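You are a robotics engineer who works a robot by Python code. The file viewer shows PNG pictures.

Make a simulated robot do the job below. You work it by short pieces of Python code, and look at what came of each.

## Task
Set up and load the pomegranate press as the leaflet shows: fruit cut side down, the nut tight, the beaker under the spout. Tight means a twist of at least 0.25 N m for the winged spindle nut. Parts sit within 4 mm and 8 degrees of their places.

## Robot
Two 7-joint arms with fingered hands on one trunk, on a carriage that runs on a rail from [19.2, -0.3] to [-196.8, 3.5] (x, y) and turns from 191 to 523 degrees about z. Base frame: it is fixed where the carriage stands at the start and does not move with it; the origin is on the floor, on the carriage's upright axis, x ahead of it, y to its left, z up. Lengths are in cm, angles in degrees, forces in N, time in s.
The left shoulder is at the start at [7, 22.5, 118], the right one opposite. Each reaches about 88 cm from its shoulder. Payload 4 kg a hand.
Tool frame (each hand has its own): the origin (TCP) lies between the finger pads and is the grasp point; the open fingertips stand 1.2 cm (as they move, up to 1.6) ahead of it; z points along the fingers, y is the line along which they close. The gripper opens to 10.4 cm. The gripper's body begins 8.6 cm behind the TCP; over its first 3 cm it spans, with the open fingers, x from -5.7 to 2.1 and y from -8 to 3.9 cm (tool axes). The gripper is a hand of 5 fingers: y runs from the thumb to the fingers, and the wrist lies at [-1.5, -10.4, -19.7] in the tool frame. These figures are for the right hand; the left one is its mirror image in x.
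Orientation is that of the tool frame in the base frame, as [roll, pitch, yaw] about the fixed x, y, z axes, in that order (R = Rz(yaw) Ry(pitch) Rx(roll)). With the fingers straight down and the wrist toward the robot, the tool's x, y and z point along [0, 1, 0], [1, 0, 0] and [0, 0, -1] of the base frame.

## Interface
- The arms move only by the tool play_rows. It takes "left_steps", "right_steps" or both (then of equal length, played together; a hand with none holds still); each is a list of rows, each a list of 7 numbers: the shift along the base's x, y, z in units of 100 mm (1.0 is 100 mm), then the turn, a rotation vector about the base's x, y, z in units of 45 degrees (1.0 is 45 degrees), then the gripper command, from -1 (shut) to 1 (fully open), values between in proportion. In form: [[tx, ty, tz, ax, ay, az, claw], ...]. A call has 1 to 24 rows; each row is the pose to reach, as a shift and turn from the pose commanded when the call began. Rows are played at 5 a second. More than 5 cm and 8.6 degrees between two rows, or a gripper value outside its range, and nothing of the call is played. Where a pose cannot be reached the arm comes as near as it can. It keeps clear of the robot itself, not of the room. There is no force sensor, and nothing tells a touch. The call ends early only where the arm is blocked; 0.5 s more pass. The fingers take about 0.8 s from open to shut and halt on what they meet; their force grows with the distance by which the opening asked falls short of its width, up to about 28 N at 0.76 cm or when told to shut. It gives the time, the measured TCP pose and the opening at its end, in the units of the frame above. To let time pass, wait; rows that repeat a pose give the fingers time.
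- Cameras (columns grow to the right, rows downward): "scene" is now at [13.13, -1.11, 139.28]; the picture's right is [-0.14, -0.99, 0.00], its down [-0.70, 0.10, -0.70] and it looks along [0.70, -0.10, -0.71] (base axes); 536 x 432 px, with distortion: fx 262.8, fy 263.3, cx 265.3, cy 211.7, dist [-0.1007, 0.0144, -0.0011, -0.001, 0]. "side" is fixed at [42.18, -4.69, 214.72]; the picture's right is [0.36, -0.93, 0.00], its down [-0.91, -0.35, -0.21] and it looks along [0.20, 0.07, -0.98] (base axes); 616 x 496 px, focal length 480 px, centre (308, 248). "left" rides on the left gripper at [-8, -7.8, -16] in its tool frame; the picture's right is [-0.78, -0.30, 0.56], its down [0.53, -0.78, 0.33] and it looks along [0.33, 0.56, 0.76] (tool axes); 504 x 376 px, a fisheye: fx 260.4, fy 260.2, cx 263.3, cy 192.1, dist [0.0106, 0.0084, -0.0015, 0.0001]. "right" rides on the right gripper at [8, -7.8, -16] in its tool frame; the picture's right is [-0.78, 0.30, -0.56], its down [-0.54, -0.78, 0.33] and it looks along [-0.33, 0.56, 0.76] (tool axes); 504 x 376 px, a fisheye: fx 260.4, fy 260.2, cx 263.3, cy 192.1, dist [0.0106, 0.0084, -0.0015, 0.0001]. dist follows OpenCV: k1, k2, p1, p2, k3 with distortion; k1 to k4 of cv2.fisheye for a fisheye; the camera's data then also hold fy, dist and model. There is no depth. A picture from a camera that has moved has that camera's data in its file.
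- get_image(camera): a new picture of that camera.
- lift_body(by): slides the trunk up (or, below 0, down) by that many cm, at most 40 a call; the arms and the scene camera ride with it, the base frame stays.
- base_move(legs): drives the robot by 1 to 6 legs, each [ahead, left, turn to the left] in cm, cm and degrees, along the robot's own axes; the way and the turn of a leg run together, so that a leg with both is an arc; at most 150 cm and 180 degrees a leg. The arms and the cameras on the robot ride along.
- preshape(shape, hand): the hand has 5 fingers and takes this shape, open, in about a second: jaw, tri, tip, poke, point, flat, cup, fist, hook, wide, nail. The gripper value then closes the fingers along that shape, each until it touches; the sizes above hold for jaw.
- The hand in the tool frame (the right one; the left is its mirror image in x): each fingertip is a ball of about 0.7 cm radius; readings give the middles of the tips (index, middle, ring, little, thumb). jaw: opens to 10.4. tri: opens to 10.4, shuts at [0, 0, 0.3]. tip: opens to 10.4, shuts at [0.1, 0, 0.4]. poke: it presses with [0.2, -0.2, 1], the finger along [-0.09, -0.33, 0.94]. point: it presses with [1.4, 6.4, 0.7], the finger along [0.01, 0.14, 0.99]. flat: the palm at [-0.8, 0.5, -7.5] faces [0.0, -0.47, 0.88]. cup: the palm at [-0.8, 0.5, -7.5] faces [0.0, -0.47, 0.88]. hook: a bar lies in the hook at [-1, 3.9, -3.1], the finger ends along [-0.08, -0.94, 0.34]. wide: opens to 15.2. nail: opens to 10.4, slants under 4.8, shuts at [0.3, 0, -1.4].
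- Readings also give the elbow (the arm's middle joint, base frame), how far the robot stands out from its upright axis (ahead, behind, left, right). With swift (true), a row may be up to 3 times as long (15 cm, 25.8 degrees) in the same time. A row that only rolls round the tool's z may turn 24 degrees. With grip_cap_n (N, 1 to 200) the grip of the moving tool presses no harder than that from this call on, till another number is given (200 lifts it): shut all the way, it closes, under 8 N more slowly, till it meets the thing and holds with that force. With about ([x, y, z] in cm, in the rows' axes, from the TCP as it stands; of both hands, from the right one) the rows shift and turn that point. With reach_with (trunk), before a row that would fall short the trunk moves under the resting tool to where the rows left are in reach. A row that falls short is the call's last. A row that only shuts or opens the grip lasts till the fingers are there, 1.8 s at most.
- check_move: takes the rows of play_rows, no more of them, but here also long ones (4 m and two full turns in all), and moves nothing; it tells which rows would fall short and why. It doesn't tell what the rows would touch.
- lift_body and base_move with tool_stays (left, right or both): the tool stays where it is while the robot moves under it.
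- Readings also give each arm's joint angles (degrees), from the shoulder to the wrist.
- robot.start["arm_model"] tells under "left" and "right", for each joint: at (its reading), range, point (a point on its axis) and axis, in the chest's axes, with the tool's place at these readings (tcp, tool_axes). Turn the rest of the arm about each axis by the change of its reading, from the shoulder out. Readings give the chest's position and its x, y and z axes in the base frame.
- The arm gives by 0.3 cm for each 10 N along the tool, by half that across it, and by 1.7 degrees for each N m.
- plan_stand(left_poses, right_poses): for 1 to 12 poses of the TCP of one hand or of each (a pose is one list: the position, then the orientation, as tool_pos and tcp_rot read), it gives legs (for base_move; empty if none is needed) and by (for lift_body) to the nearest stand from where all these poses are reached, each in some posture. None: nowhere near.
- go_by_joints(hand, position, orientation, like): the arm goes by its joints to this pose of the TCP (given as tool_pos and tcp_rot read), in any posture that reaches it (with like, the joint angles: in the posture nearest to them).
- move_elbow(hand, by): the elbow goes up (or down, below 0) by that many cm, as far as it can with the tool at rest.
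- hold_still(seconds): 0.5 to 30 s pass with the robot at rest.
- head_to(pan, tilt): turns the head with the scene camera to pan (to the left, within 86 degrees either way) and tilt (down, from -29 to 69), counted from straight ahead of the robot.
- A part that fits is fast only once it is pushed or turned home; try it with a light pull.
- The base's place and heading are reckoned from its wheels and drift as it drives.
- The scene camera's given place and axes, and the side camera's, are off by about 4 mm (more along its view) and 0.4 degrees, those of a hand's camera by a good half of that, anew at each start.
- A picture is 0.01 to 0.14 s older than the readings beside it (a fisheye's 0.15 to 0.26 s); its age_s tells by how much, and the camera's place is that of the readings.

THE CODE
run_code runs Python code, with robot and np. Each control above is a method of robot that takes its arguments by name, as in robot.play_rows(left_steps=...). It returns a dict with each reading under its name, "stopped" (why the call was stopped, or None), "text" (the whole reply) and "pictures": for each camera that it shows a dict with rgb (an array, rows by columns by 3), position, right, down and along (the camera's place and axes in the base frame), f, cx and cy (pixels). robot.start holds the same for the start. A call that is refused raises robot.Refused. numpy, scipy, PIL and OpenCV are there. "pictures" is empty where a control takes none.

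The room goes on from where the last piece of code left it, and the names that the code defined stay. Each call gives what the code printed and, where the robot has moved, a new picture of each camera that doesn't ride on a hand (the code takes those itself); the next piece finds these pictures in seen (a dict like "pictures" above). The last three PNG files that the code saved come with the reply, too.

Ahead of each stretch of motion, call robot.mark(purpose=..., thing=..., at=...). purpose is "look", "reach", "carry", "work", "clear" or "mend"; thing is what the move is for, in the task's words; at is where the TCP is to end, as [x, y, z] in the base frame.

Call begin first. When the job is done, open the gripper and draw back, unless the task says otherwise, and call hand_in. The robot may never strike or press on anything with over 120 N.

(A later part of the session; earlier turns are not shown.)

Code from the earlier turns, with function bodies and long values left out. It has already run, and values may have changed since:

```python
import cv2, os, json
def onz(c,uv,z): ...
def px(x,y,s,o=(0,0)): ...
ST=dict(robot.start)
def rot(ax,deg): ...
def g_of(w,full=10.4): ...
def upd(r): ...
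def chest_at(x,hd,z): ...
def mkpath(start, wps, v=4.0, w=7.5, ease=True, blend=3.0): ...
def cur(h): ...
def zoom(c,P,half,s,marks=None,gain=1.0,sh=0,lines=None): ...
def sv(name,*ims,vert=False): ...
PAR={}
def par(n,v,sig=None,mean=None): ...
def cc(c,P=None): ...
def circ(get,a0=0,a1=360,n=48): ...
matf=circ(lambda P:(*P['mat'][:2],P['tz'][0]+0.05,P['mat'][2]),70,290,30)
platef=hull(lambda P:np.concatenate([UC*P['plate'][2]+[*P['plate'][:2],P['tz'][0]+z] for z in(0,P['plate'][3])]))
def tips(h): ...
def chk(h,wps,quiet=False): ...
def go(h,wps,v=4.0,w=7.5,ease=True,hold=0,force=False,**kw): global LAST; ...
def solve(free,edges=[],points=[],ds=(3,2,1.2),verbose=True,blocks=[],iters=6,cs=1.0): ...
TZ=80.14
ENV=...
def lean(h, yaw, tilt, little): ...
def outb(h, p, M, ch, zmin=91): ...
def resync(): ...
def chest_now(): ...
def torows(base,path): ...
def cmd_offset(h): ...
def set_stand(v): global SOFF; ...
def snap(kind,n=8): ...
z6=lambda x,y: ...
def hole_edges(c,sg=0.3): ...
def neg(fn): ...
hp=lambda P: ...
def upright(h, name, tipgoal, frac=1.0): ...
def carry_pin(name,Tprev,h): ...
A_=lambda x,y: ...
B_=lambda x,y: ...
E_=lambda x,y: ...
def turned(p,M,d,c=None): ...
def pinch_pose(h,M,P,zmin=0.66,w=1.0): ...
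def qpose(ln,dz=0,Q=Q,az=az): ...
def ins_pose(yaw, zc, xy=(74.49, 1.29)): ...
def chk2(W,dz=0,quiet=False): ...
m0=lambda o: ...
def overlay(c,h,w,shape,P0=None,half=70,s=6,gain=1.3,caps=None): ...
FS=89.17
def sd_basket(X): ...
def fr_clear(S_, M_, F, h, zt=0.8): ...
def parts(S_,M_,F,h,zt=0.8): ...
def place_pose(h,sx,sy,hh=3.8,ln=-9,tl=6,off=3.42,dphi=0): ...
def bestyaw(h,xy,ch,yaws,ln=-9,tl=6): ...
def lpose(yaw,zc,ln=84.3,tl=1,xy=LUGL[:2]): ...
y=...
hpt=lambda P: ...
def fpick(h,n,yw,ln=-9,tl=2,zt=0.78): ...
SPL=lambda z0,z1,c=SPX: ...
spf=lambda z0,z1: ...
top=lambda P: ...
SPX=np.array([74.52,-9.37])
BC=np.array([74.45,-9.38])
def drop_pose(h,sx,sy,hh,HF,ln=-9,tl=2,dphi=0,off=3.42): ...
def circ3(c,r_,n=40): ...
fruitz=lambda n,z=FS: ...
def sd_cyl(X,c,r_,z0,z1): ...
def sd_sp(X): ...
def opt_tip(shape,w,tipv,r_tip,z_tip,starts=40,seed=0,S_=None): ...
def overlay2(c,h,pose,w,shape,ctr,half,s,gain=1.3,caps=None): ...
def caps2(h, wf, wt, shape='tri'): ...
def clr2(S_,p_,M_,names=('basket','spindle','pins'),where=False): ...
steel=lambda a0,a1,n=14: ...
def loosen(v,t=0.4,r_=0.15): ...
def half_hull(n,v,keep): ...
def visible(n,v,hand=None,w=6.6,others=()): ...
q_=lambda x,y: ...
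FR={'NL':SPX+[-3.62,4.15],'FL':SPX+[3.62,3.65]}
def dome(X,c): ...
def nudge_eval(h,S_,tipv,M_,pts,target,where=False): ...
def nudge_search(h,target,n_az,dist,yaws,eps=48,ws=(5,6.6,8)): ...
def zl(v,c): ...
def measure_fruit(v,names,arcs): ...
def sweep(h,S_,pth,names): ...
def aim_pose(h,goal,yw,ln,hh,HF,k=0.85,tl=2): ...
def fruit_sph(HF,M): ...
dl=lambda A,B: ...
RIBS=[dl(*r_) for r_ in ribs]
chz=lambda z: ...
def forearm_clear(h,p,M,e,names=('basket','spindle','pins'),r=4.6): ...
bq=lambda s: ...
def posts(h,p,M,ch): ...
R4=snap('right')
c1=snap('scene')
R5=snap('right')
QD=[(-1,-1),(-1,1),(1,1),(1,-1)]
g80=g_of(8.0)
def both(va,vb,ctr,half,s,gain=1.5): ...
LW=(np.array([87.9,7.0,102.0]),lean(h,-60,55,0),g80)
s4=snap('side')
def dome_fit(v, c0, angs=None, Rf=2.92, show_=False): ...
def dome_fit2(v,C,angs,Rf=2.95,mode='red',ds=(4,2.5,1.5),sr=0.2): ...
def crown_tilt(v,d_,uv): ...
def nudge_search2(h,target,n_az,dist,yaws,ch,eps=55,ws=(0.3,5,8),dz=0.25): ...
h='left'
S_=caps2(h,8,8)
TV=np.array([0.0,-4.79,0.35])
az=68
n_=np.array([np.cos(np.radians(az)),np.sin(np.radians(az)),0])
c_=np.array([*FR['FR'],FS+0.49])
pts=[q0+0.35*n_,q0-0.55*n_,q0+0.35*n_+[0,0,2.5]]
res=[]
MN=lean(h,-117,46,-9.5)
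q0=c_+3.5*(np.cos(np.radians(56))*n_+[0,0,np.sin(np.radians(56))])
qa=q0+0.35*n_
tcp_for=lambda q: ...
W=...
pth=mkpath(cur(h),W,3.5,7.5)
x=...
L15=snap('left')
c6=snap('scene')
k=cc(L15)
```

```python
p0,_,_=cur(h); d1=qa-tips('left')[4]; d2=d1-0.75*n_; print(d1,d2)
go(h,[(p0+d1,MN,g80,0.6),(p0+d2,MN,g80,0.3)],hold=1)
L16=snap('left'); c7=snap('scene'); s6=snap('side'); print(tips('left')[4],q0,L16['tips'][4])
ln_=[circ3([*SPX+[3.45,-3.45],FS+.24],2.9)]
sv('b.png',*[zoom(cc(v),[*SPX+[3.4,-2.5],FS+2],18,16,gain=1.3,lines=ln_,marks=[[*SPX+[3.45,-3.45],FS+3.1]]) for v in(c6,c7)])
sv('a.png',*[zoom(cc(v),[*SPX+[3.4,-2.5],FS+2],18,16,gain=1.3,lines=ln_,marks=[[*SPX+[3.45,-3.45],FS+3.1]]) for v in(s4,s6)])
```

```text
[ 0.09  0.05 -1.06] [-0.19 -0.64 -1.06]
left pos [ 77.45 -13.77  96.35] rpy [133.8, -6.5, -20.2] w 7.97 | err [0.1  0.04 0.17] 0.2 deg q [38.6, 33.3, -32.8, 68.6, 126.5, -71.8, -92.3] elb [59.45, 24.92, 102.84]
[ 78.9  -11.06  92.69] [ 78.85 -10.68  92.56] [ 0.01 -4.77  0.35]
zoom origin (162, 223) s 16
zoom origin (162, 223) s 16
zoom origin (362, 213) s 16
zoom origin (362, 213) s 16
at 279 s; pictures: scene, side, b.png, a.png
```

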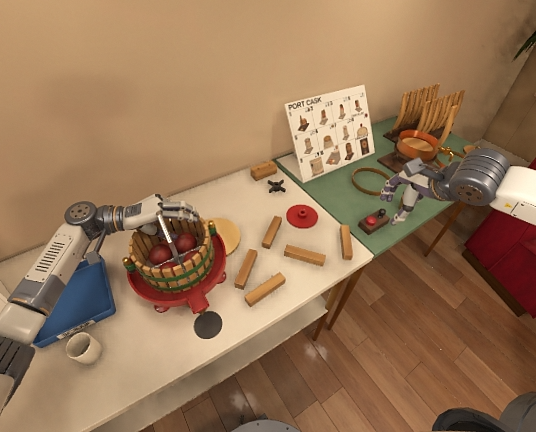

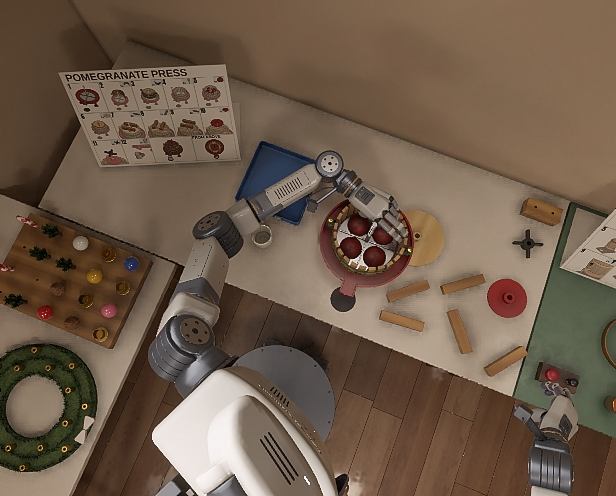

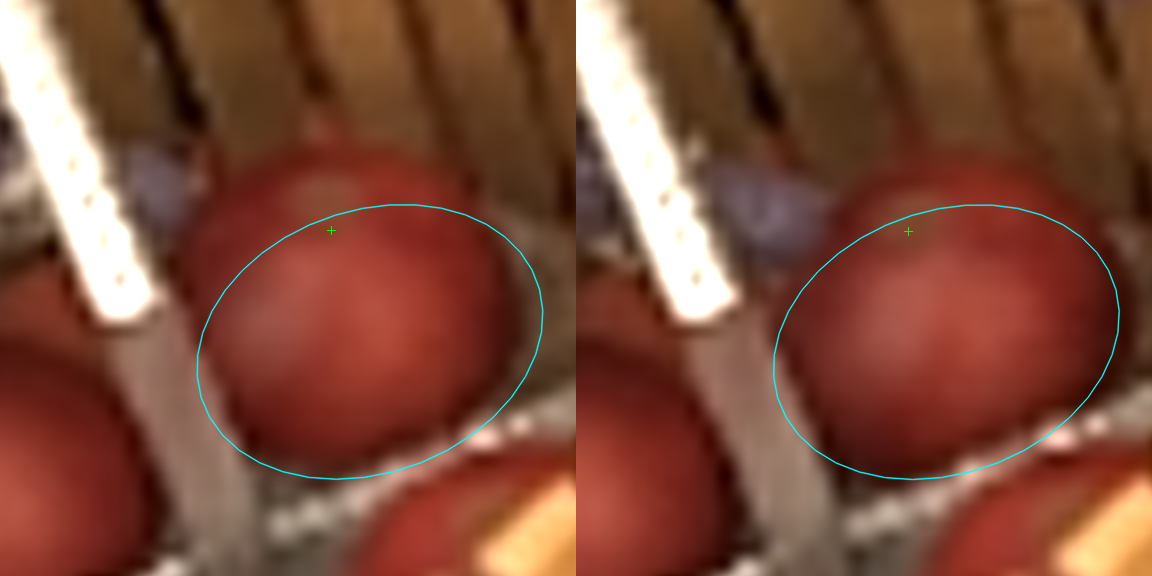

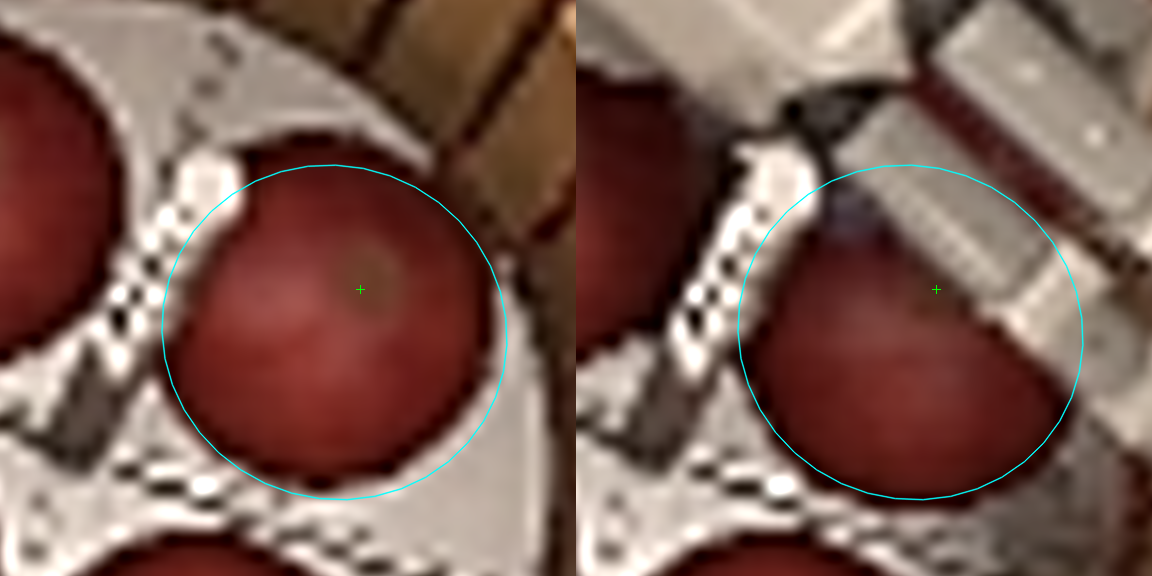

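```python
p1,_,_=cur(h)
W=[(p1+[0.15,0.25,1.2],MN,g80,1.2),(p1+[0.35,0.4,4.5],MN,g80,2.2),(p1+[1.2,0.6,8.8],MN,g80,2.8),(np.array([84.5,-5.0,106.0]),lean(h,-98,49,-6),g80),LW]
pth=mkpath(cur(h),W,3.8,7.5); cl=[min(clr2(S_,p_,M_).values()) for p_,M_,g_ in pth]; print(cl); assert min(cl)>0.6
robot.mark(purpose='clear',thing='far-right fruit half',at=LW[0].tolist())
go(h,W,3.8,7.5)
s7=snap('side'); c8=snap('scene')
im=measure_fruit(s7,['qNR','qNL','qFL','qFR'],[(-120,-75),(-20,15),(75,100)])
sv('a.png',zoom(cc(s7),[*SPX,91],32,14,gain=1.3,marks=[[*SPX+[0,-0.1]+3.42*np.array(s_),FS+3.05] for s_ in QD]))
```

```text
[0.94, 1.02, 1.22, 2.73, 3.42, 3.0, 3.48, 4.81, 5.81, 7.32, 9.14, 11.14, 12.01]
left pos [ 87.9    6.99 101.91] rpy [125.2, 0.2, 29.9] w 7.97 | err [ 0.   -0.01 -0.09] 0.3 deg q [3.3, 52.1, -0.1, 91.4, 139.1, -33.6, -85.0] elb [48.88, 39.4, 103.86]
stc [74.28 -9.55] +- [0.05 0.05]
rf [3.   0.24] +- [0.02 0.15]
qNR [ 71.06 -12.78] +- [0.06 0.04]
qNL [71.19 -6.04] +- [0.05 0.05]
qFL [77.87 -5.97] +- [0.04 0.05]
qFR [ 77.92 -12.93] +- [0.05 0.06]
edges Si205:1/1.46 Si205:14/0.18 Si205:14/0.20 Si205:24/0.10 Si205:25/0.09 Si205:31/0.09 Si205:24/0.09
qNR [-3.22 -3.23] [-3.46 -3.41]
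qNL [-3.08  3.51] [-3.33  3.33]
qFL [3.59 3.58] [3.35 3.4 ]
qFR [ 3.65 -3.38] [ 3.4  -3.56]
zoom origin (335, 207) s 14
zoom origin (335, 207) s 14
at 283 s; pictures: scene, side, a.png
```

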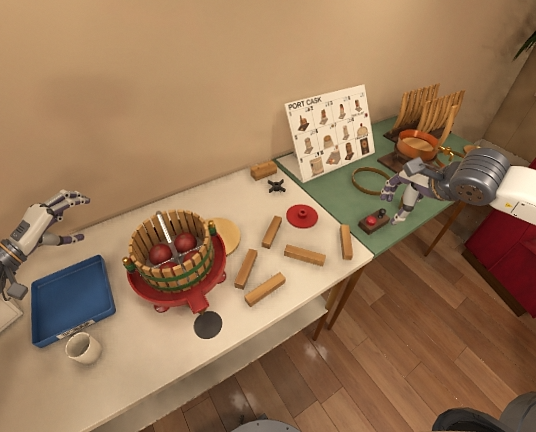

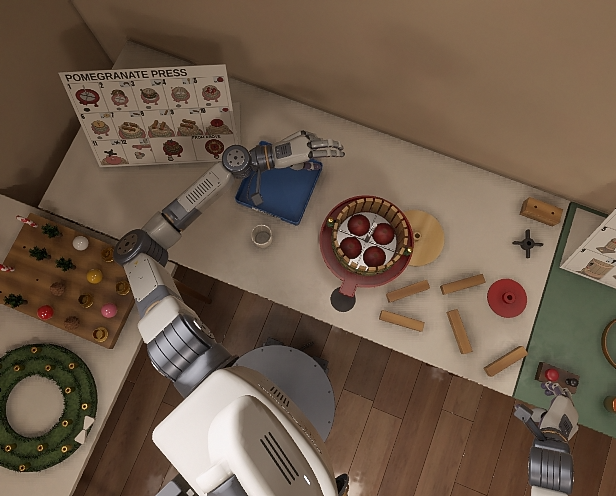

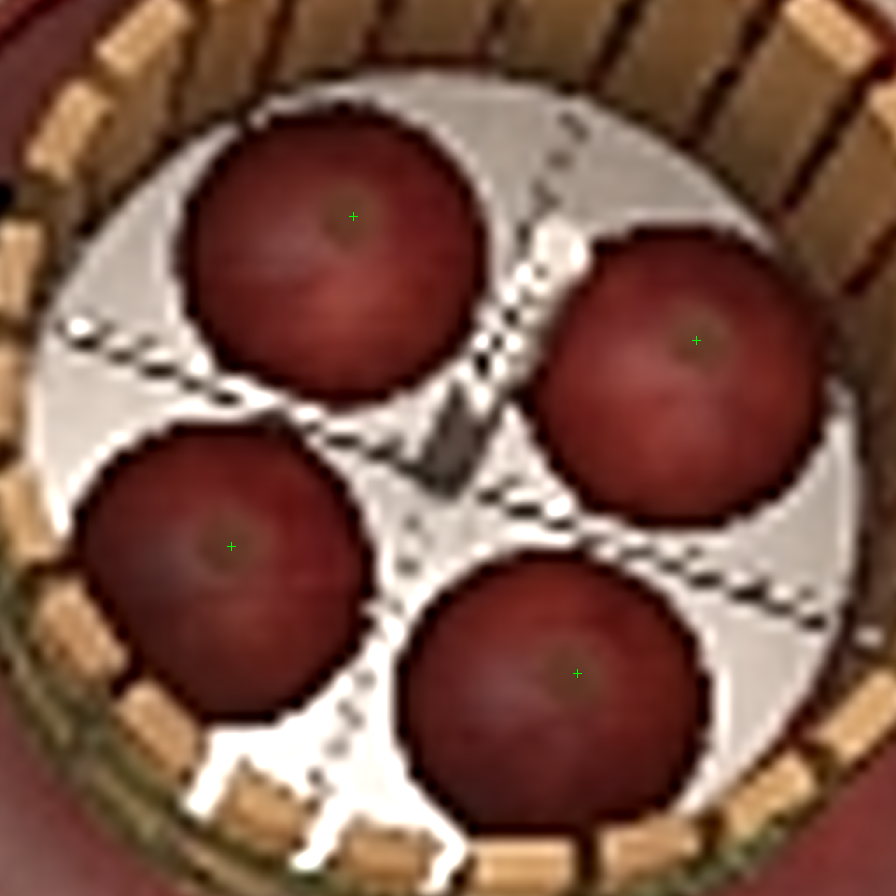

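```python
sv('a.png',zoom(cc(s7),(460,295),(95,105),5,gain=1.4))
sv('b.png',zoom(cc(c8),(285,240),(85,80),6,gain=1.1))
sv('c.png',cv2.resize(R5['rgb'],None,fx=2,fy=2,interpolation=cv2.INTER_CUBIC))
```

```text
zoom origin (365, 190) s 5
zoom origin (200, 160) s 6
at 283 s; pictures: a.png, b.png, c.png
```

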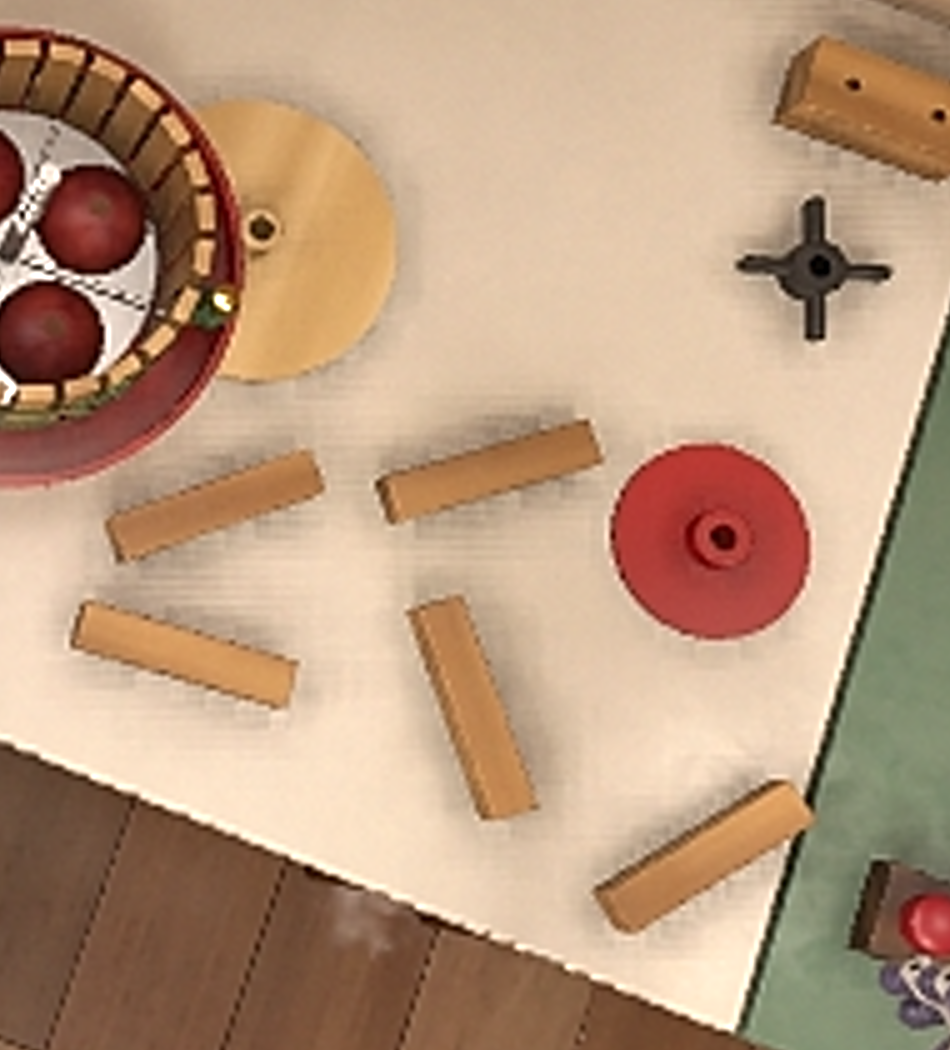

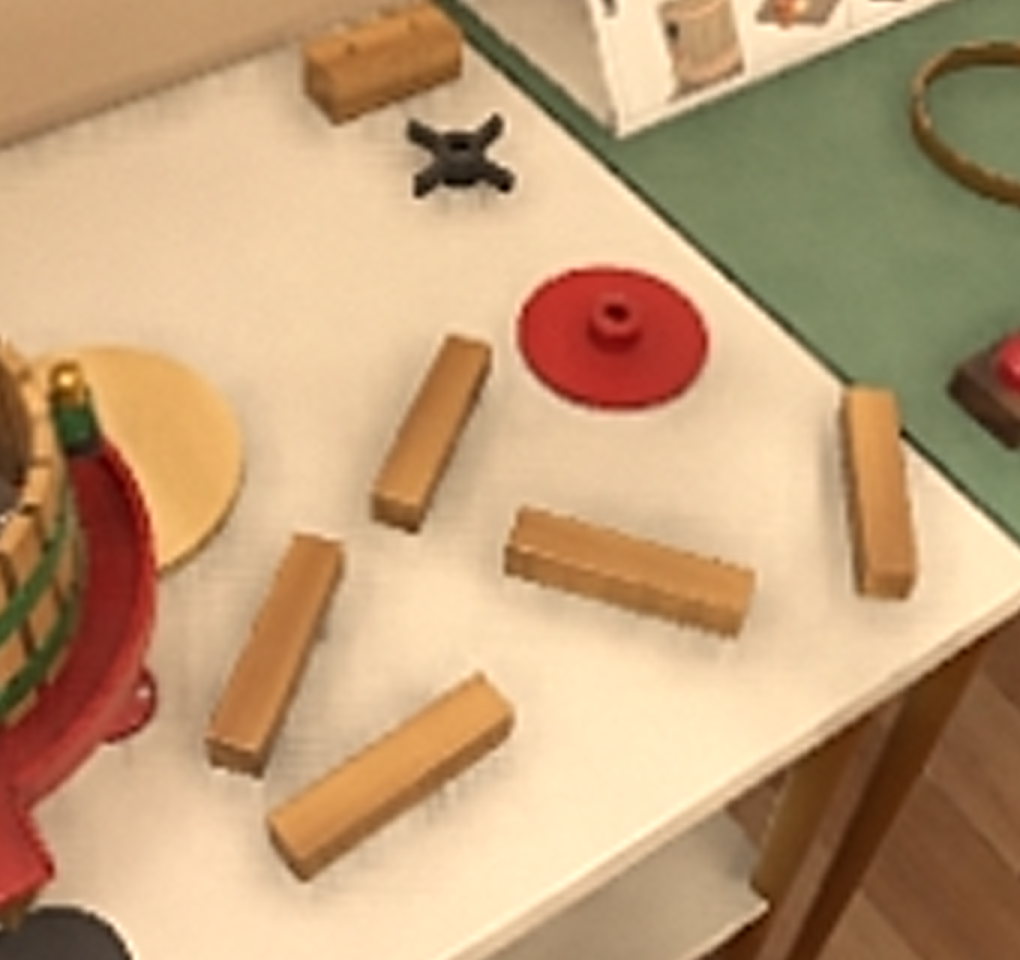

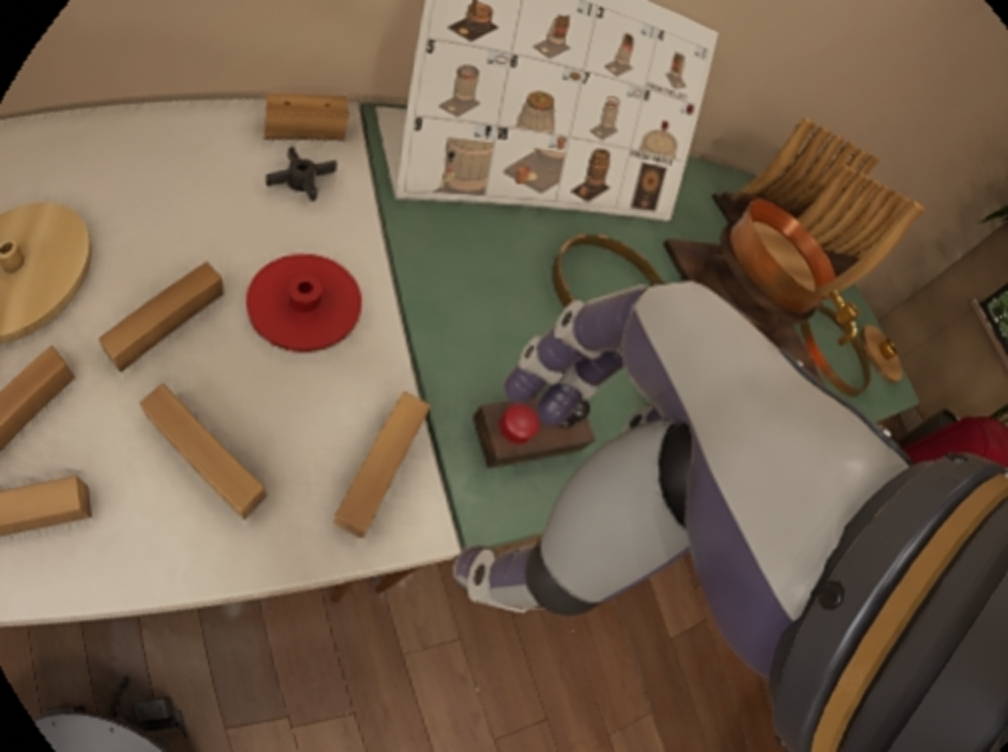

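```python
ends={'b1':((122,535),(315,470)),'b2':((85,625),(288,683)),'b3':((398,497),(595,440)),'b4':((445,600),(515,812)),'b5':((622,910),(800,800))}
k=cc(s7)
for n,(a_,b_) in ends.items():
    A_,B_=[onz(k,px(*q,5,(365,190)),TZ+2.4) for q in(a_,b_)]; d_=B_-A_
    par(n,[*((A_+B_)/2)[:2],np.degrees(np.arctan2(d_[1],d_[0]))],[1,1,8]); print(n,PAR[n],np.linalg.norm(d_))
par('bd',[11.9,2.4,2.4],[1,.5,.5])
CORN=np.array([[i,j,k_] for i in(-.5,.5) for j in(-.5,.5) for k_ in(0,1.)])
EDG=[(a_,b_) for a_ in range(8) for b_ in range(a_+1,8) if (CORN[a_]!=CORN[b_]).sum()==1]
def boxpose(P,n,z=None): return np.array([P[n][0],P[n][1],TZ if z is None else z]),rot('z',P[n][2])
def boxsil(getpose,v,step=0.8,inner=False):
    # silhouette samples, chosen once for the view
    k=cc(v); o,R_=getpose(PAR); dm=PAR['bd']; cl=R_.T@(k['position']-o); L=[];N=[];Tt=[]
    for a_,b_ in EDG:
        A_,B_=CORN[a_],CORN[b_]; ax=int(np.argmax(A_!=B_)); fs=[]
        for j in range(3):
            if j==ax: continue
            nn=np.zeros(3); nn[j]=1 if A_[j]>0.25 else -1; fs.append((nn,(cl-A_*dm)@nn>0))
        if fs[0][1]!=fs[1][1] or (inner and fs[0][1]):
            m=max(3,int(dm[ax]/step))
            for t in np.linspace(0.5/m+0.02,1-0.5/m-0.02,m): L.append(A_+(B_-A_)*t); N.append(fs[0][0]+fs[1][0]); Tt.append(B_-A_)
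    L,N,Tt=map(np.array,(L,N,Tt))
    def fn(P,k_):
        o,R_=getpose(P); X=(L*P['bd'])@R_.T+o; return X,X+.1*N@R_.T,X+.1*Tt@R_.T
    return fn
def boxlines(o,R_,dm=None):
    dm=PAR['bd'] if dm is None else dm; X=(CORN*dm)@R_.T+o; return [np.linspace(X[a_],X[b_],8) for a_,b_ in EDG]
BN=list(ends)
for ds in[(3,2),(1.5,1.2)]:
    E=[(v,boxsil(lambda P,n=n:boxpose(P,n),v),'nb') for v in(s7,c8,c1) for n in BN if not(v is c1 and n=='b3')]+[(R5,boxsil(lambda P,n=n:boxpose(P,n),R5),'nb') for n in('b3','b4','b5')]+[(R4,boxsil(lambda P,n=n:boxpose(P,n),R4),'nb') for n in('b1',)]
    solve(BN+['bd']+['v_'+v['name'] for v in(c8,c1,R5,R4)],E,ds=ds,verbose=ds[0]<2)
sv('a.png',zoom(cc(R5),(115,200),(115,85),4.5,gain=1.4,lines=sum([boxlines(*boxpose(PAR,n)) for n in BN],[])))
```

```text
b1 [ 67.17 -25.19 -50.82] 11.424345377847589
b2 [ 58.64 -26.13 -85.24] 11.391877879143395
b3 [ 74.43 -39.03 -53.31] 11.599273502295093
b4 [  61.68  -41.91 -144.29] 11.763268414215647
b5 [ 58.48 -55.84 -39.51] 11.58154564649684
b1 [ 67.16 -25.21 -50.21] +- [0.03 0.03 0.2 ]
b2 [ 58.77 -26.18 -85.68] +- [0.02 0.04 0.29]
b3 [ 74.4  -38.92 -53.44] +- [0.03 0.03 0.27]
b4 [  61.61  -41.88 -142.78] +- [0.03 0.03 0.23]
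b5 [ 58.45 -55.94 -39.69] +- [0.03 0.03 0.2 ]
bd [11.97  2.67  2.31] +- [0.03 0.02 0.05]
edges Si205:40/0.29 Si205:40/0.18 Si205:40/0.18 Si205:40/0.17 Si205:38/0.19 Sc206:40/0.17 Sc206:40/0.06 Sc206:40/0.08 Sc206:40/0.18 Sc206:35/0.08 Sc178:40/0.07 Sc178:40/0.17 Sc178:40/0.06 Sc178:36/0.18 Ri182:40/0.18 Ri182:40/0.17 Ri182:37/0.19 Ri176:34/0.18
zoom origin (0, 115) s 4.5
at 283 s; pictures: a.png
```

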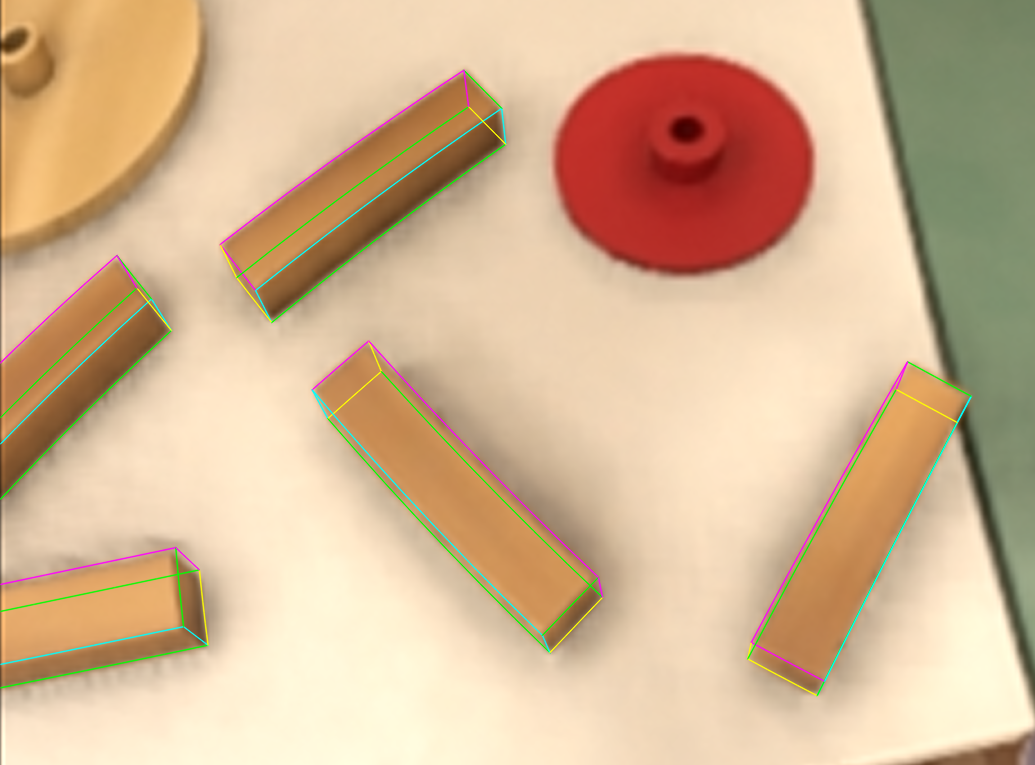

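```python
def cyl_lines(x,y,z0,z1,r): return [circ3([x,y,z0],r),circ3([x,y,z1],r)]
D_=PAR['disc']
ims=[zoom(cc(v),[*D_[:2],82.5],hf,int(240/hf),gain=1.4) for v,hf in((R4,15),(s7,10))]
ims2=[zoom(cc(v),[*D_[:2],82.5],hf,int(240/hf),gain=1.4,lines=cyl_lines(*D_[:2],81.48,83.35,1.2)+[circ3([*D_[:2],83.35],0.72)]) for v,hf in((R4,15),(s7,10))]
sv('a.png',np.concatenate(ims,1),np.concatenate(ims2,1),vert=True)
P_=PAR['plate']
ims=[zoom(cc(v),[*P_[:2],81.5],hf,int(180/hf),gain=1.7) for v,hf in((R4,15),(R5,15),(s7,10))]
ims2=[zoom(cc(v),[*P_[:2],81.5],hf,int(180/hf),gain=1.7,lines=cyl_lines(*P_[:2],80.5,82.5,1.5)+[circ3([*P_[:2],82.5],0.72)]) for v,hf in((R4,15),(R5,15),(s7,10))]
sv('b.png',np.concatenate(ims,1),np.concatenate(ims2,1),vert=True)
```

```text
zoom origin (158, 203) s 16
zoom origin (406, 226) s 24
zoom origin (158, 203) s 16
zoom origin (406, 226) s 24
zoom origin (311, 299) s 12
zoom origin (137, 130) s 12
zoom origin (499, 287) s 18
zoom origin (311, 299) s 12
zoom origin (137, 130) s 12
zoom origin (499, 287) s 18
at 283 s; pictures: a.png, b.png
```

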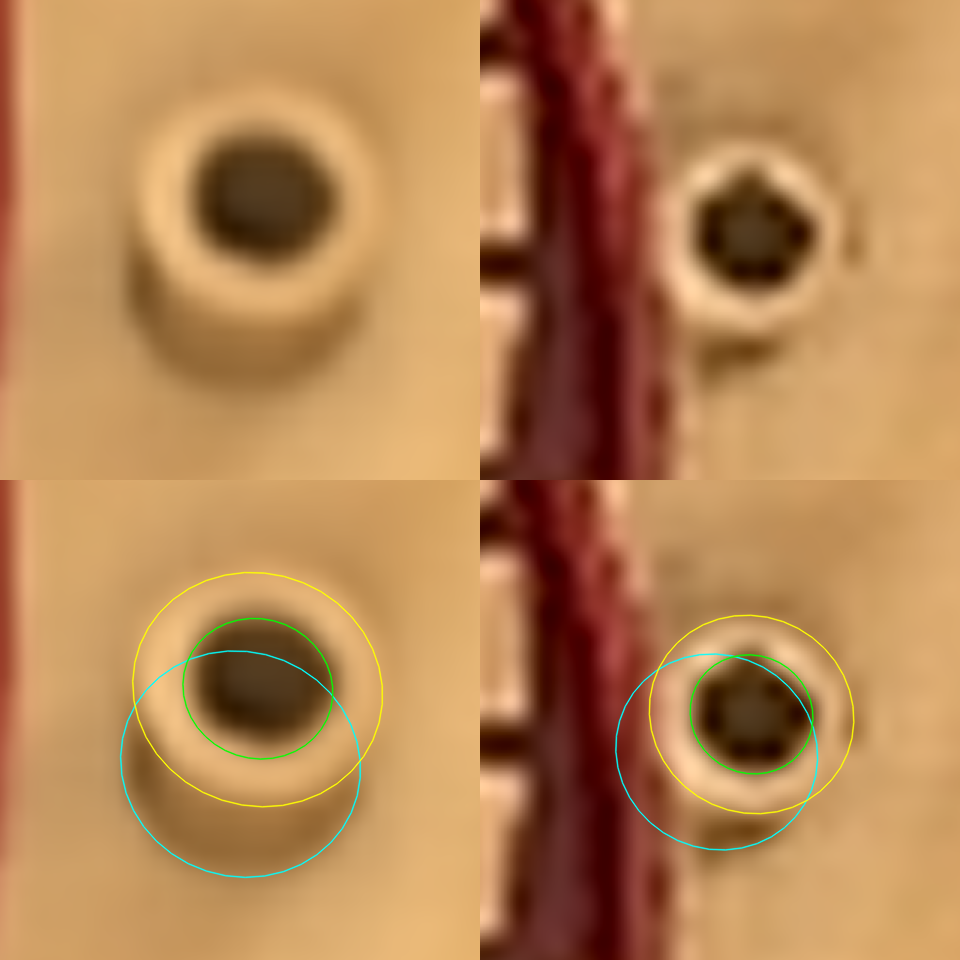

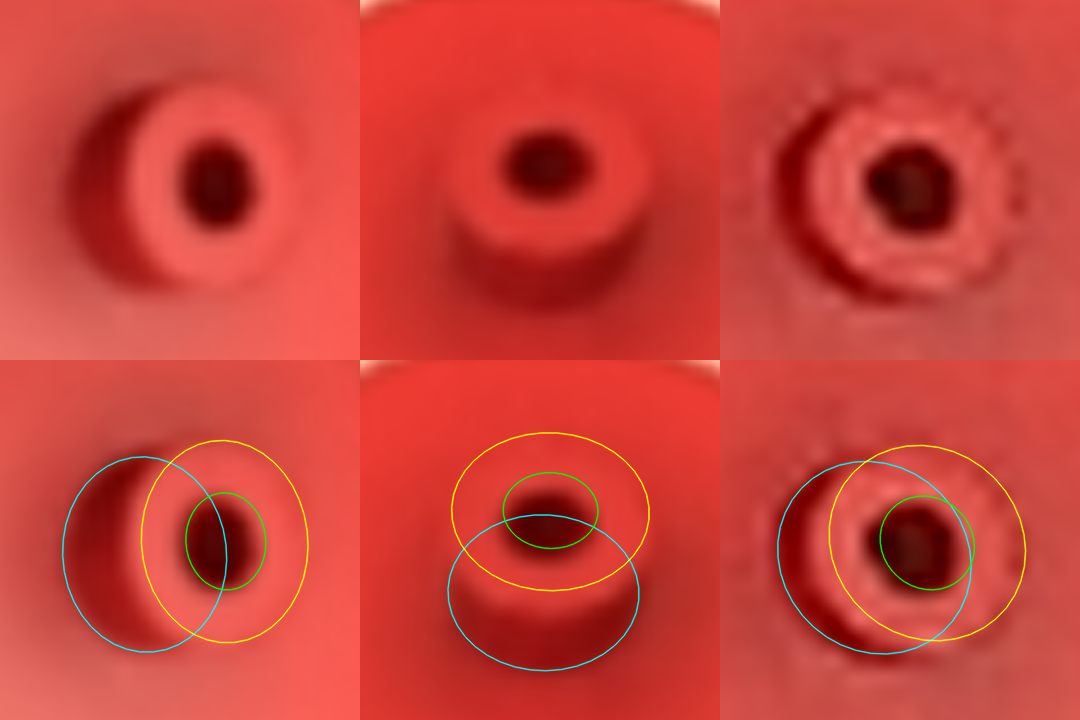

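```python
h='right'
ENV['spindle']=lambda X:sd_cyl(X,SPX,0.6,FS,106.33) if False else np.hypot(np.maximum(np.hypot(X[:,0]-SPX[0],X[:,1]-SPX[1])-0.6,0),np.maximum(X[:,2]-106.33,0))+np.minimum(np.maximum(np.hypot(X[:,0]-SPX[0],X[:,1]-SPX[1])-0.6,X[:,2]-106.33),0)
HUB=np.array([*PAR['disc'][:2],82.6]); TH=np.array([0,0.1,0.35])
Sc,So=caps2(h,2.0,2.3),caps2(h,4.2,4.2)
for ln in(17,20,23):
  for tl in(0,-3):
    for yw in(20,32,45):
        M=lean(h,yw,tl,ln); p=HUB-M@TH; ps=np.array([*SPX,92.25+82.6-TZ])-M@TH
        print(ln,tl,yw,'pick',clr2(So,p,M,('basket','tray','pins','lugs')),'seat',clr2(So,ps,M,('basket','spindle','pins')))
for hd in(-4,2,7):
  for z in(124,130):
    ch=chest_at(18.6,hd,z); out=[]
    for yw in(0,15,32):
        M=lean(h,yw,0,20); out.append([m0(outb(h,q-M@TH,M,ch)) for q in(HUB,np.array([*SPX,110.]),np.array([*SPX,94.7]))])
    print(hd,z,out,'nut',[m0(outb(h,np.array([91.9,-52.7,81.5]),lean(h,yw,0,0),ch)) for yw in(-60,-40,-20,0)])
```

```text
17 0 20 pick {'basket': 3.45, 'tray': 2.59, 'pins': 2.97, 'lugs': 4.39} seat {'basket': 1.95, 'spindle': 0.1, 'pins': 4.46}
17 0 32 pick {'basket': 4.96, 'tray': 2.79, 'pins': 3.96, 'lugs': 5.12} seat {'basket': 1.93, 'spindle': 0.1, 'pins': 5.04}
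17 0 45 pick {'basket': 4.4, 'tray': 2.04, 'pins': 5.36, 'lugs': 6.26} seat {'basket': 1.92, 'spindle': 0.1, 'pins': 5.68}
17 -3 20 pick {'basket': 3.48, 'tray': 2.58, 'pins': 3.2, 'lugs': 4.7} seat {'basket': 1.9, 'spindle': 0.21, 'pins': 4.57}
17 -3 32 pick {'basket': 4.74, 'tray': 2.87, 'pins': 3.96, 'lugs': 5.24} seat {'basket': 1.88, 'spindle': 0.21, 'pins': 5.2}
17 -3 45 pick {'basket': 4.49, 'tray': 2.08, 'pins': 5.14, 'lugs': 6.17} seat {'basket': 1.87, 'spindle': 0.21, 'pins': 5.86}
20 0 20 pick {'basket': 4.25, 'tray': 2.85, 'pins': 3.5, 'lugs': 4.81} seat {'basket': 1.59, 'spindle': 0.57, 'pins': 4.24}
20 0 32 pick {'basket': 5.07, 'tray': 3.02, 'pins': 4.62, 'lugs': 5.68} seat {'basket': 1.58, 'spindle': 0.57, 'pins': 4.88}
20 0 45 pick {'basket': 4.39, 'tray': 2.28, 'pins': 6.05, 'lugs': 6.88} seat {'basket': 1.57, 'spindle': 0.57, 'pins': 5.47}
20 -3 20 pick {'basket': 4.24, 'tray': 2.83, 'pins': 3.7, 'lugs': 5.09} seat {'basket': 1.53, 'spindle': 0.66, 'pins': 4.35}
20 -3 32 pick {'basket': 5.08, 'tray': 3.11, 'pins': 4.62, 'lugs': 5.78} seat {'basket': 1.52, 'spindle': 0.66, 'pins': 5.03}
20 -3 45 pick {'basket': 4.53, 'tray': 2.32, 'pins': 5.85, 'lugs': 6.8} seat {'basket': 1.51, 'spindle': 0.66, 'pins': 5.66}
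23 0 20 pick {'basket': 5.06, 'tray': 3.11, 'pins': 4.11, 'lugs': 5.29} seat {'basket': 1.2, 'spindle': 1.03, 'pins': 4.0}
23 0 32 pick {'basket': 5.05, 'tray': 3.24, 'pins': 5.33, 'lugs': 6.28} seat {'basket': 1.19, 'spindle': 1.03, 'pins': 4.72}
23 0 45 pick {'basket': 4.44, 'tray': 2.49, 'pins': 6.77, 'lugs': 7.53} seat {'basket': 1.18, 'spindle': 1.03, 'pins': 5.25}
23 -3 20 pick {'basket': 5.03, 'tray': 3.08, 'pins': 4.29, 'lugs': 5.54} seat {'basket': 1.14, 'spindle': 1.11, 'pins': 4.12}
23 -3 32 pick {'basket': 5.13, 'tray': 3.34, 'pins': 5.32, 'lugs': 6.37} seat {'basket': 1.13, 'spindle': 1.11, 'pins': 4.88}
23 -3 45 pick {'basket': 4.5, 'tray': 2.56, 'pins': 6.59, 'lugs': 7.45} seat {'basket': 1.12, 'spindle': 1.11, 'pins': 5.45}
-4 124 [[45, 32, 28], [12, 37, 40], [30, 19, 17]] nut [None, None, None, None]
-4 130 [[44, 32, 20], [19, 37, 37], [38, 18, 15]] nut [None, None, None, None]
2 124 [[40, 27, 26], [11, 32, 35], [30, 21, 21]] nut [None, 16, None, None]
2 130 [[38, 27, 18], [20, 31, 33], [39, 21, 22]] nut [None, None, None, None]
7 124 [[37, 23, 24], [10, 28, 30], [29, 23, 25]] nut [20, 31, 7, None]
7 130 [[35, 22, 16], [22, 27, 31], [37, 23, 26]] nut [None, None, None, None]
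at 283 s; pictures: none, as the robot has not moved
```

```python
MD=lean('right',25,-1.5,21)
robot.mark(purpose='reach',thing='wooden disc',at=[float(x) for x in (HUB-MD@TH).round(1)])
r_=upd(robot.base_move(legs=[[0,0,31]],tool_stays='left'))
print(r_['stopped'],ST['robot x, y, heading'],ST['chest position'],ST['left_joint angles'],ST['left_tool_pos'],ST['right_tool_pos'])
STAND=6; par('stand6',PAR['stand5'],[.3,.3,.6]); resync()
c9=snap('scene'); R6=snap('right'); L17=snap('left'); s8=snap('side')
E=[(c9,matf,'dark'),(c9,platef,'red'),(R6,platef,'red')]+[(c9,boxsil(lambda P,n=n:boxpose(P,n),c9),'nb') for n in('b1','b2','b4','b5')]+[(R6,boxsil(lambda P,n=n:boxpose(P,n),R6),'nb') for n in('b1',)]
solve(['stand6']+['v_'+v['name'] for v in(c9,R6)],E,ds=(4,2.5,1.5))
k=cc(R6); sv('a.png',zoom(k,(130,220),(130,130),4,gain=1.2,lines=[*RIBS,circ3([*BC,98.06],8.52),circ3([*SPX,106.33],0.6),circ3([*SPX,90.24],12.6),circ3([*D_[:2],81.48],8.09),circ3([*D_[:2],83.4],0.7)]))
```

```text
None [18.53, -0.31, 5.7] [18.48, -0.32, 124.55] [46.4, 18.0, -37.0, 62.6, 124.5, -44.1, -83.8] [87.95, 6.99, 101.91] [74.06, -31.61, 102.97]
left cmd offset [-0.08  0.05  0.01]
right cmd offset [0.   0.08 0.  ]
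stand6 [-0.06 -0.21  0.05] +- [0.06 0.07 0.07]
edges Sc207:30/0.13 Sc207:32/0.13 Ri208:20/0.15 Sc207:40/0.12 Sc207:40/0.13 Sc207:40/0.11 Sc207:37/0.14 Ri208:40/0.24
zoom origin (0, 90) s 4
at 287 s; pictures: scene, side, a.png
```

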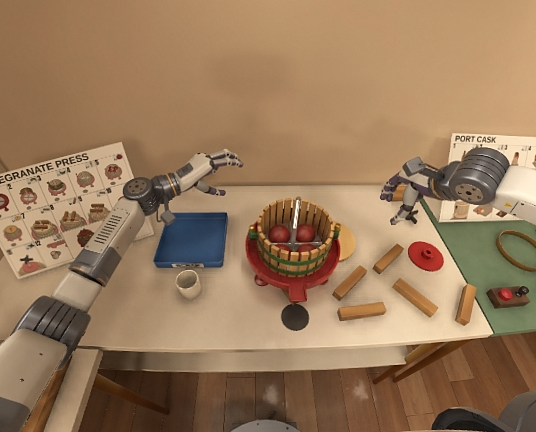

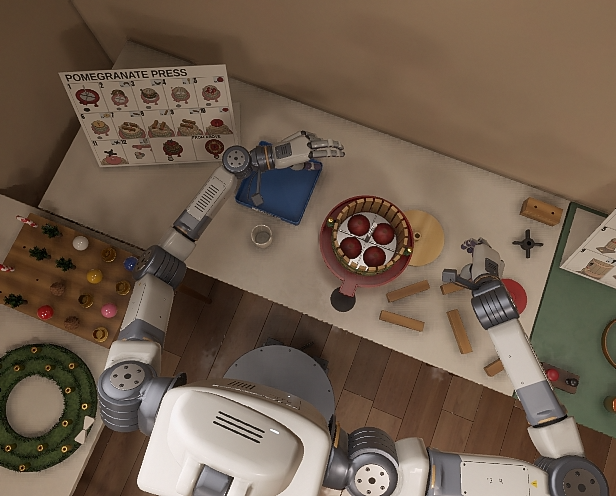

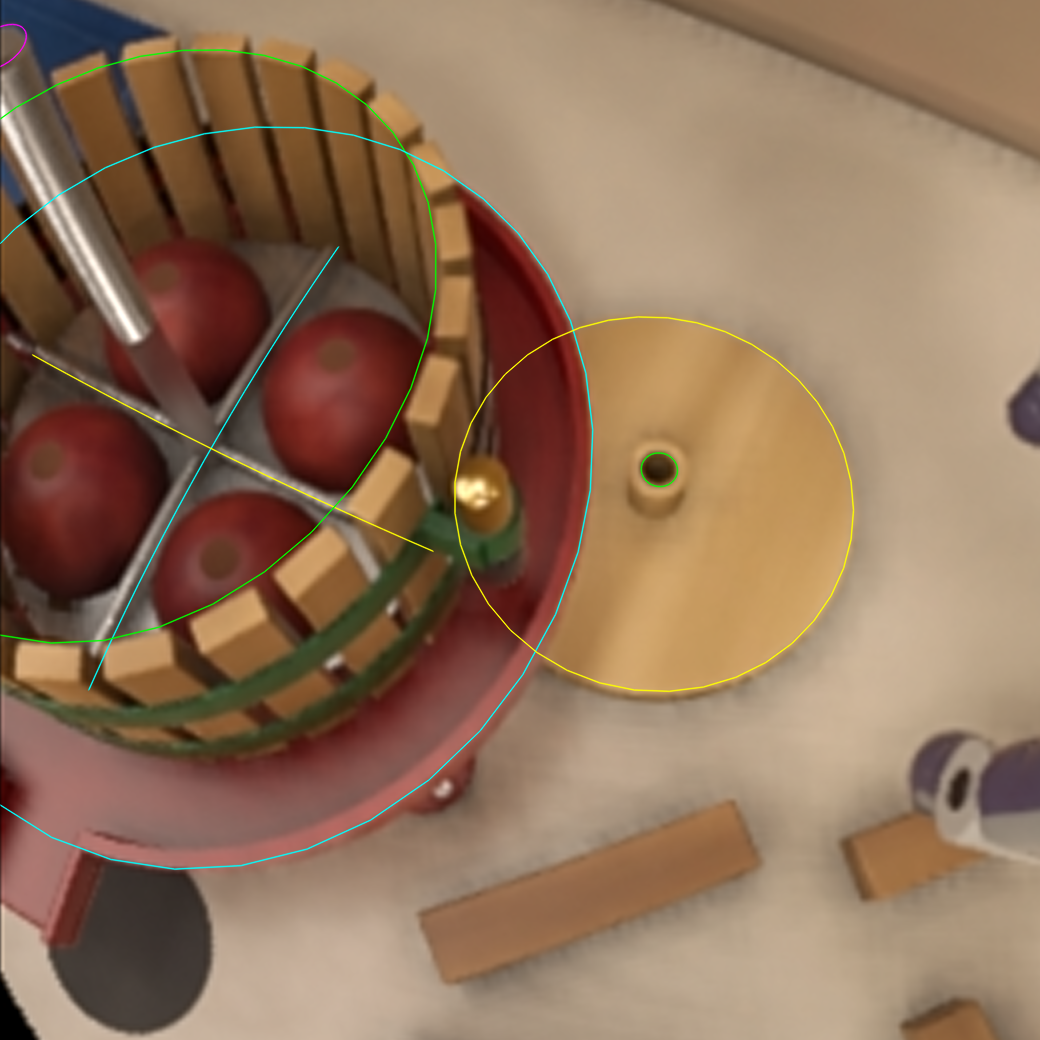

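```python
set_stand(PAR['stand6']); h='right'
pD=HUB-MD@TH; g46=g_of(4.6)
W=[(np.array([81.5,-26.5,94.0]),lean(h,20,-1,19),g46),(pD+[0.15,-0.3,3.4],MD,g46,2.6)]
pth=mkpath(cur(h),W,3.5,7.5); print(sweep(h,caps2(h,5,5),pth,['basket','tray','pins','lugs','spindle']),[m0(outb(h,x[0],x[1],chest_now())) for x in pth])
assert chk(h,W+[(pD,MD,g46)])
go(h,W,3.5,7.5,hold=1)
R7=snap('right'); k=cc(R7); print(R7['tips'].round(2))
par('hb7',[*D_[:2],83.4,0.7],[.5,.5,.15,.1]); boref=lambda n:circ(lambda P:P[n],n=24)
solve(['hb7'],[(R7,boref('hb7'),'dark')],ds=(4,2.5,1.5))
x,y,z,r_=PAR['hb7']
sv('a.png',zoom(k,[x,y,82.5],(70,60),7,gain=1.2,lines=cyl_lines(x,y,z-1.9,z,1.2)+[circ3([x,y,z],r_)],marks=tips(h)[[0,1,4]]))
sv('b.png',cv2.resize(R7['rgb'],None,fx=2,fy=2,interpolation=cv2.INTER_CUBIC))
```

```text
{'basket': 5.64, 'tray': 2.73, 'pins': 6.34, 'lugs': 6.16, 'spindle': 12.94} [29, 35, 19, 8, 11, 13, 16, 18]
right hand would fall short: row 2, 3 (row 2: joint 7 at its end (1 is at the shoulder); short by 7.6 cm and 6.0 degrees; another posture of the arm reaches the last pose; with reach_with the robot looks for a place from which the rows are in reach)
Traceback (most recent call last):
  File "code220", line 5, in <module>
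    assert chk(h,W+[(pD,MD,g46)])
           ~~~^^^^^^^^^^^^^^^^^^^
AssertionError
at 287 s; pictures: scene, side
```

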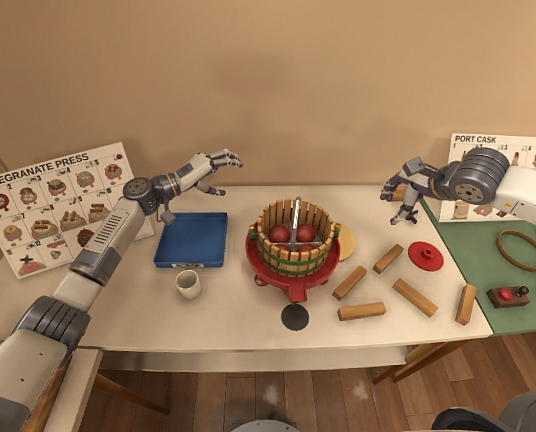

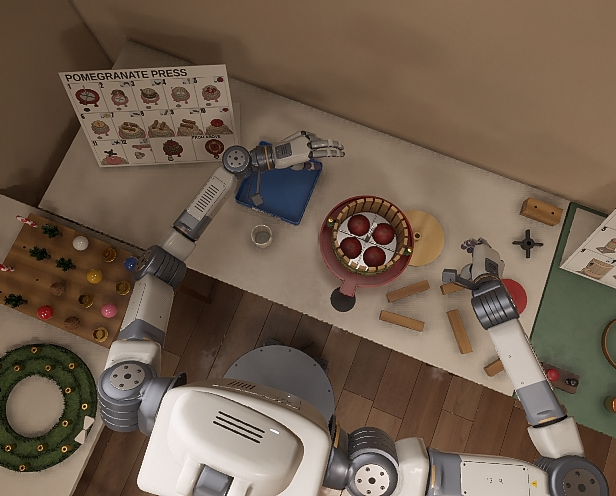

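```python
def rq(p,M,ch=None,h='right'):
    s=[x for x in posts(h,p,M,ch or chest_now()) if (x[1][6]<60 if h=='right' else True)]
    return bq(s)
for yw in(-20,-10,0,8,15):
    M=lean(h,yw,-1.5,21); p=HUB-M@TH
    print(yw,rq(p,M),clr2(So,p,M,('basket','tray','pins','lugs')),[ (rq(q-M@TH,M) or [None])[0] for q in(np.array([86,-28,86.]),np.array([86,-28,100.]),np.array([82,-20,110.]),np.array([*SPX,110.]),np.array([*SPX,94.7]))])
```

```text
-20 (15, [57, 55, -84, 92, -148, 42, -85], [48, -47, 113]) {'basket': 2.03, 'tray': 0.32, 'pins': 1.87, 'lugs': 2.36} [30, 44, 36, 22, 21]
-10 (26, [52, 55, -76, 89, -138, 37, -106], [47, -47, 112]) {'basket': 2.12, 'tray': 0.98, 'pins': 2.56, 'lugs': 3.78} [45, 50, 38, 23, 21]
0 (42, [59, 56, -86, 85, -122, 28, -124], [48, -47, 114]) {'basket': 2.61, 'tray': 1.65, 'pins': 2.9, 'lugs': 4.5} [27, 29, 42, 25, 26]
8 (30, [77, 54, -112, 81, -97, 16, -142], [51, -46, 119]) {'basket': 3.26, 'tray': 2.18, 'pins': 3.07, 'lugs': 4.6} [3, 13, 34, 28, 31]
15 (4, [57, 54, -80, 77, -91, 30, -168], [48, -47, 113]) {'basket': 3.96, 'tray': 2.62, 'pins': 3.43, 'lugs': 4.83} [None, 0, 22, 30, 33]
at 287 s; pictures: none, as the robot has not moved
```

```python
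MD=lean('right',-2,-1.5,21); pD=HUB-MD@TH; g46=g_of(4.4)
robot.mark(purpose='reach',thing='wooden disc',at=[float(x) for x in pD.round(1)])
W=[(np.array([82.0,-26.0,94.0]),lean(h,-3,-1,19),g46),(pD+[0.3,-0.6,3.4],MD,g46,2.6)]
pth=mkpath(cur(h),W,3.5,7.5); print(sweep(h,caps2(h,4.6,4.6),pth,['basket','tray','pins','lugs','spindle']),[rq(x[0],x[1])[0] for x in pth])
assert chk(h,W+[(pD,MD,g46)])
go(h,W,3.5,7.5,hold=1)
R7=snap('right'); k=cc(R7); print(R7['tips'].round(2))
par('hb7',[*D_[:2],83.4,0.7],[.5,.5,.15,.1]); boref=lambda n:circ(lambda P:P[n],n=24)
solve(['hb7'],[(R7,boref('hb7'),'dark')],ds=(4,2.5,1.5))
x,y,z,r_=PAR['hb7']
sv('a.png',zoom(k,[x,y,82.5],(70,60),7,gain=1.2,lines=cyl_lines(x,y,z-1.9,z,1.2)+[circ3([x,y,z],r_)],marks=tips(h)[[0,1,4]]))
sv('b.png',cv2.resize(R7['rgb'],None,fx=2,fy=2,interpolation=cv2.INTER_CUBIC))
```

```text
{'basket': 4.55, 'tray': 1.57, 'pins': 4.82, 'lugs': 4.64, 'spindle': 9.32} [28, 33, 38, 44, 47, 45, 43, 42]
every row is in reach
right pos [ 82.93 -23.33  86.44] rpy [-178.4, -20.8, 87.4] w 4.38 | err [ 0.12 -0.16  0.11] 0.2 deg q [83.7, 56.2, -116.2, 88.6, -122.2, 21.7, -107.4] elb [50.62, -47.37, 121.27]
[[ 0.96  2.93  0.43]
 [-0.9   2.92  0.4 ]
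 [-2.54 -0.73 -5.4 ]
 [-3.66 -0.77 -6.27]
 [-0.03 -3.05  0.32]]
hb7 [ 82.54 -22.73  83.4    0.71] +- [0.05 0.02 0.15 0.01]
edges Ri211:24/0.12
zoom origin (170, 193) s 7
at 290 s; pictures: scene, side, a.png, b.png
```

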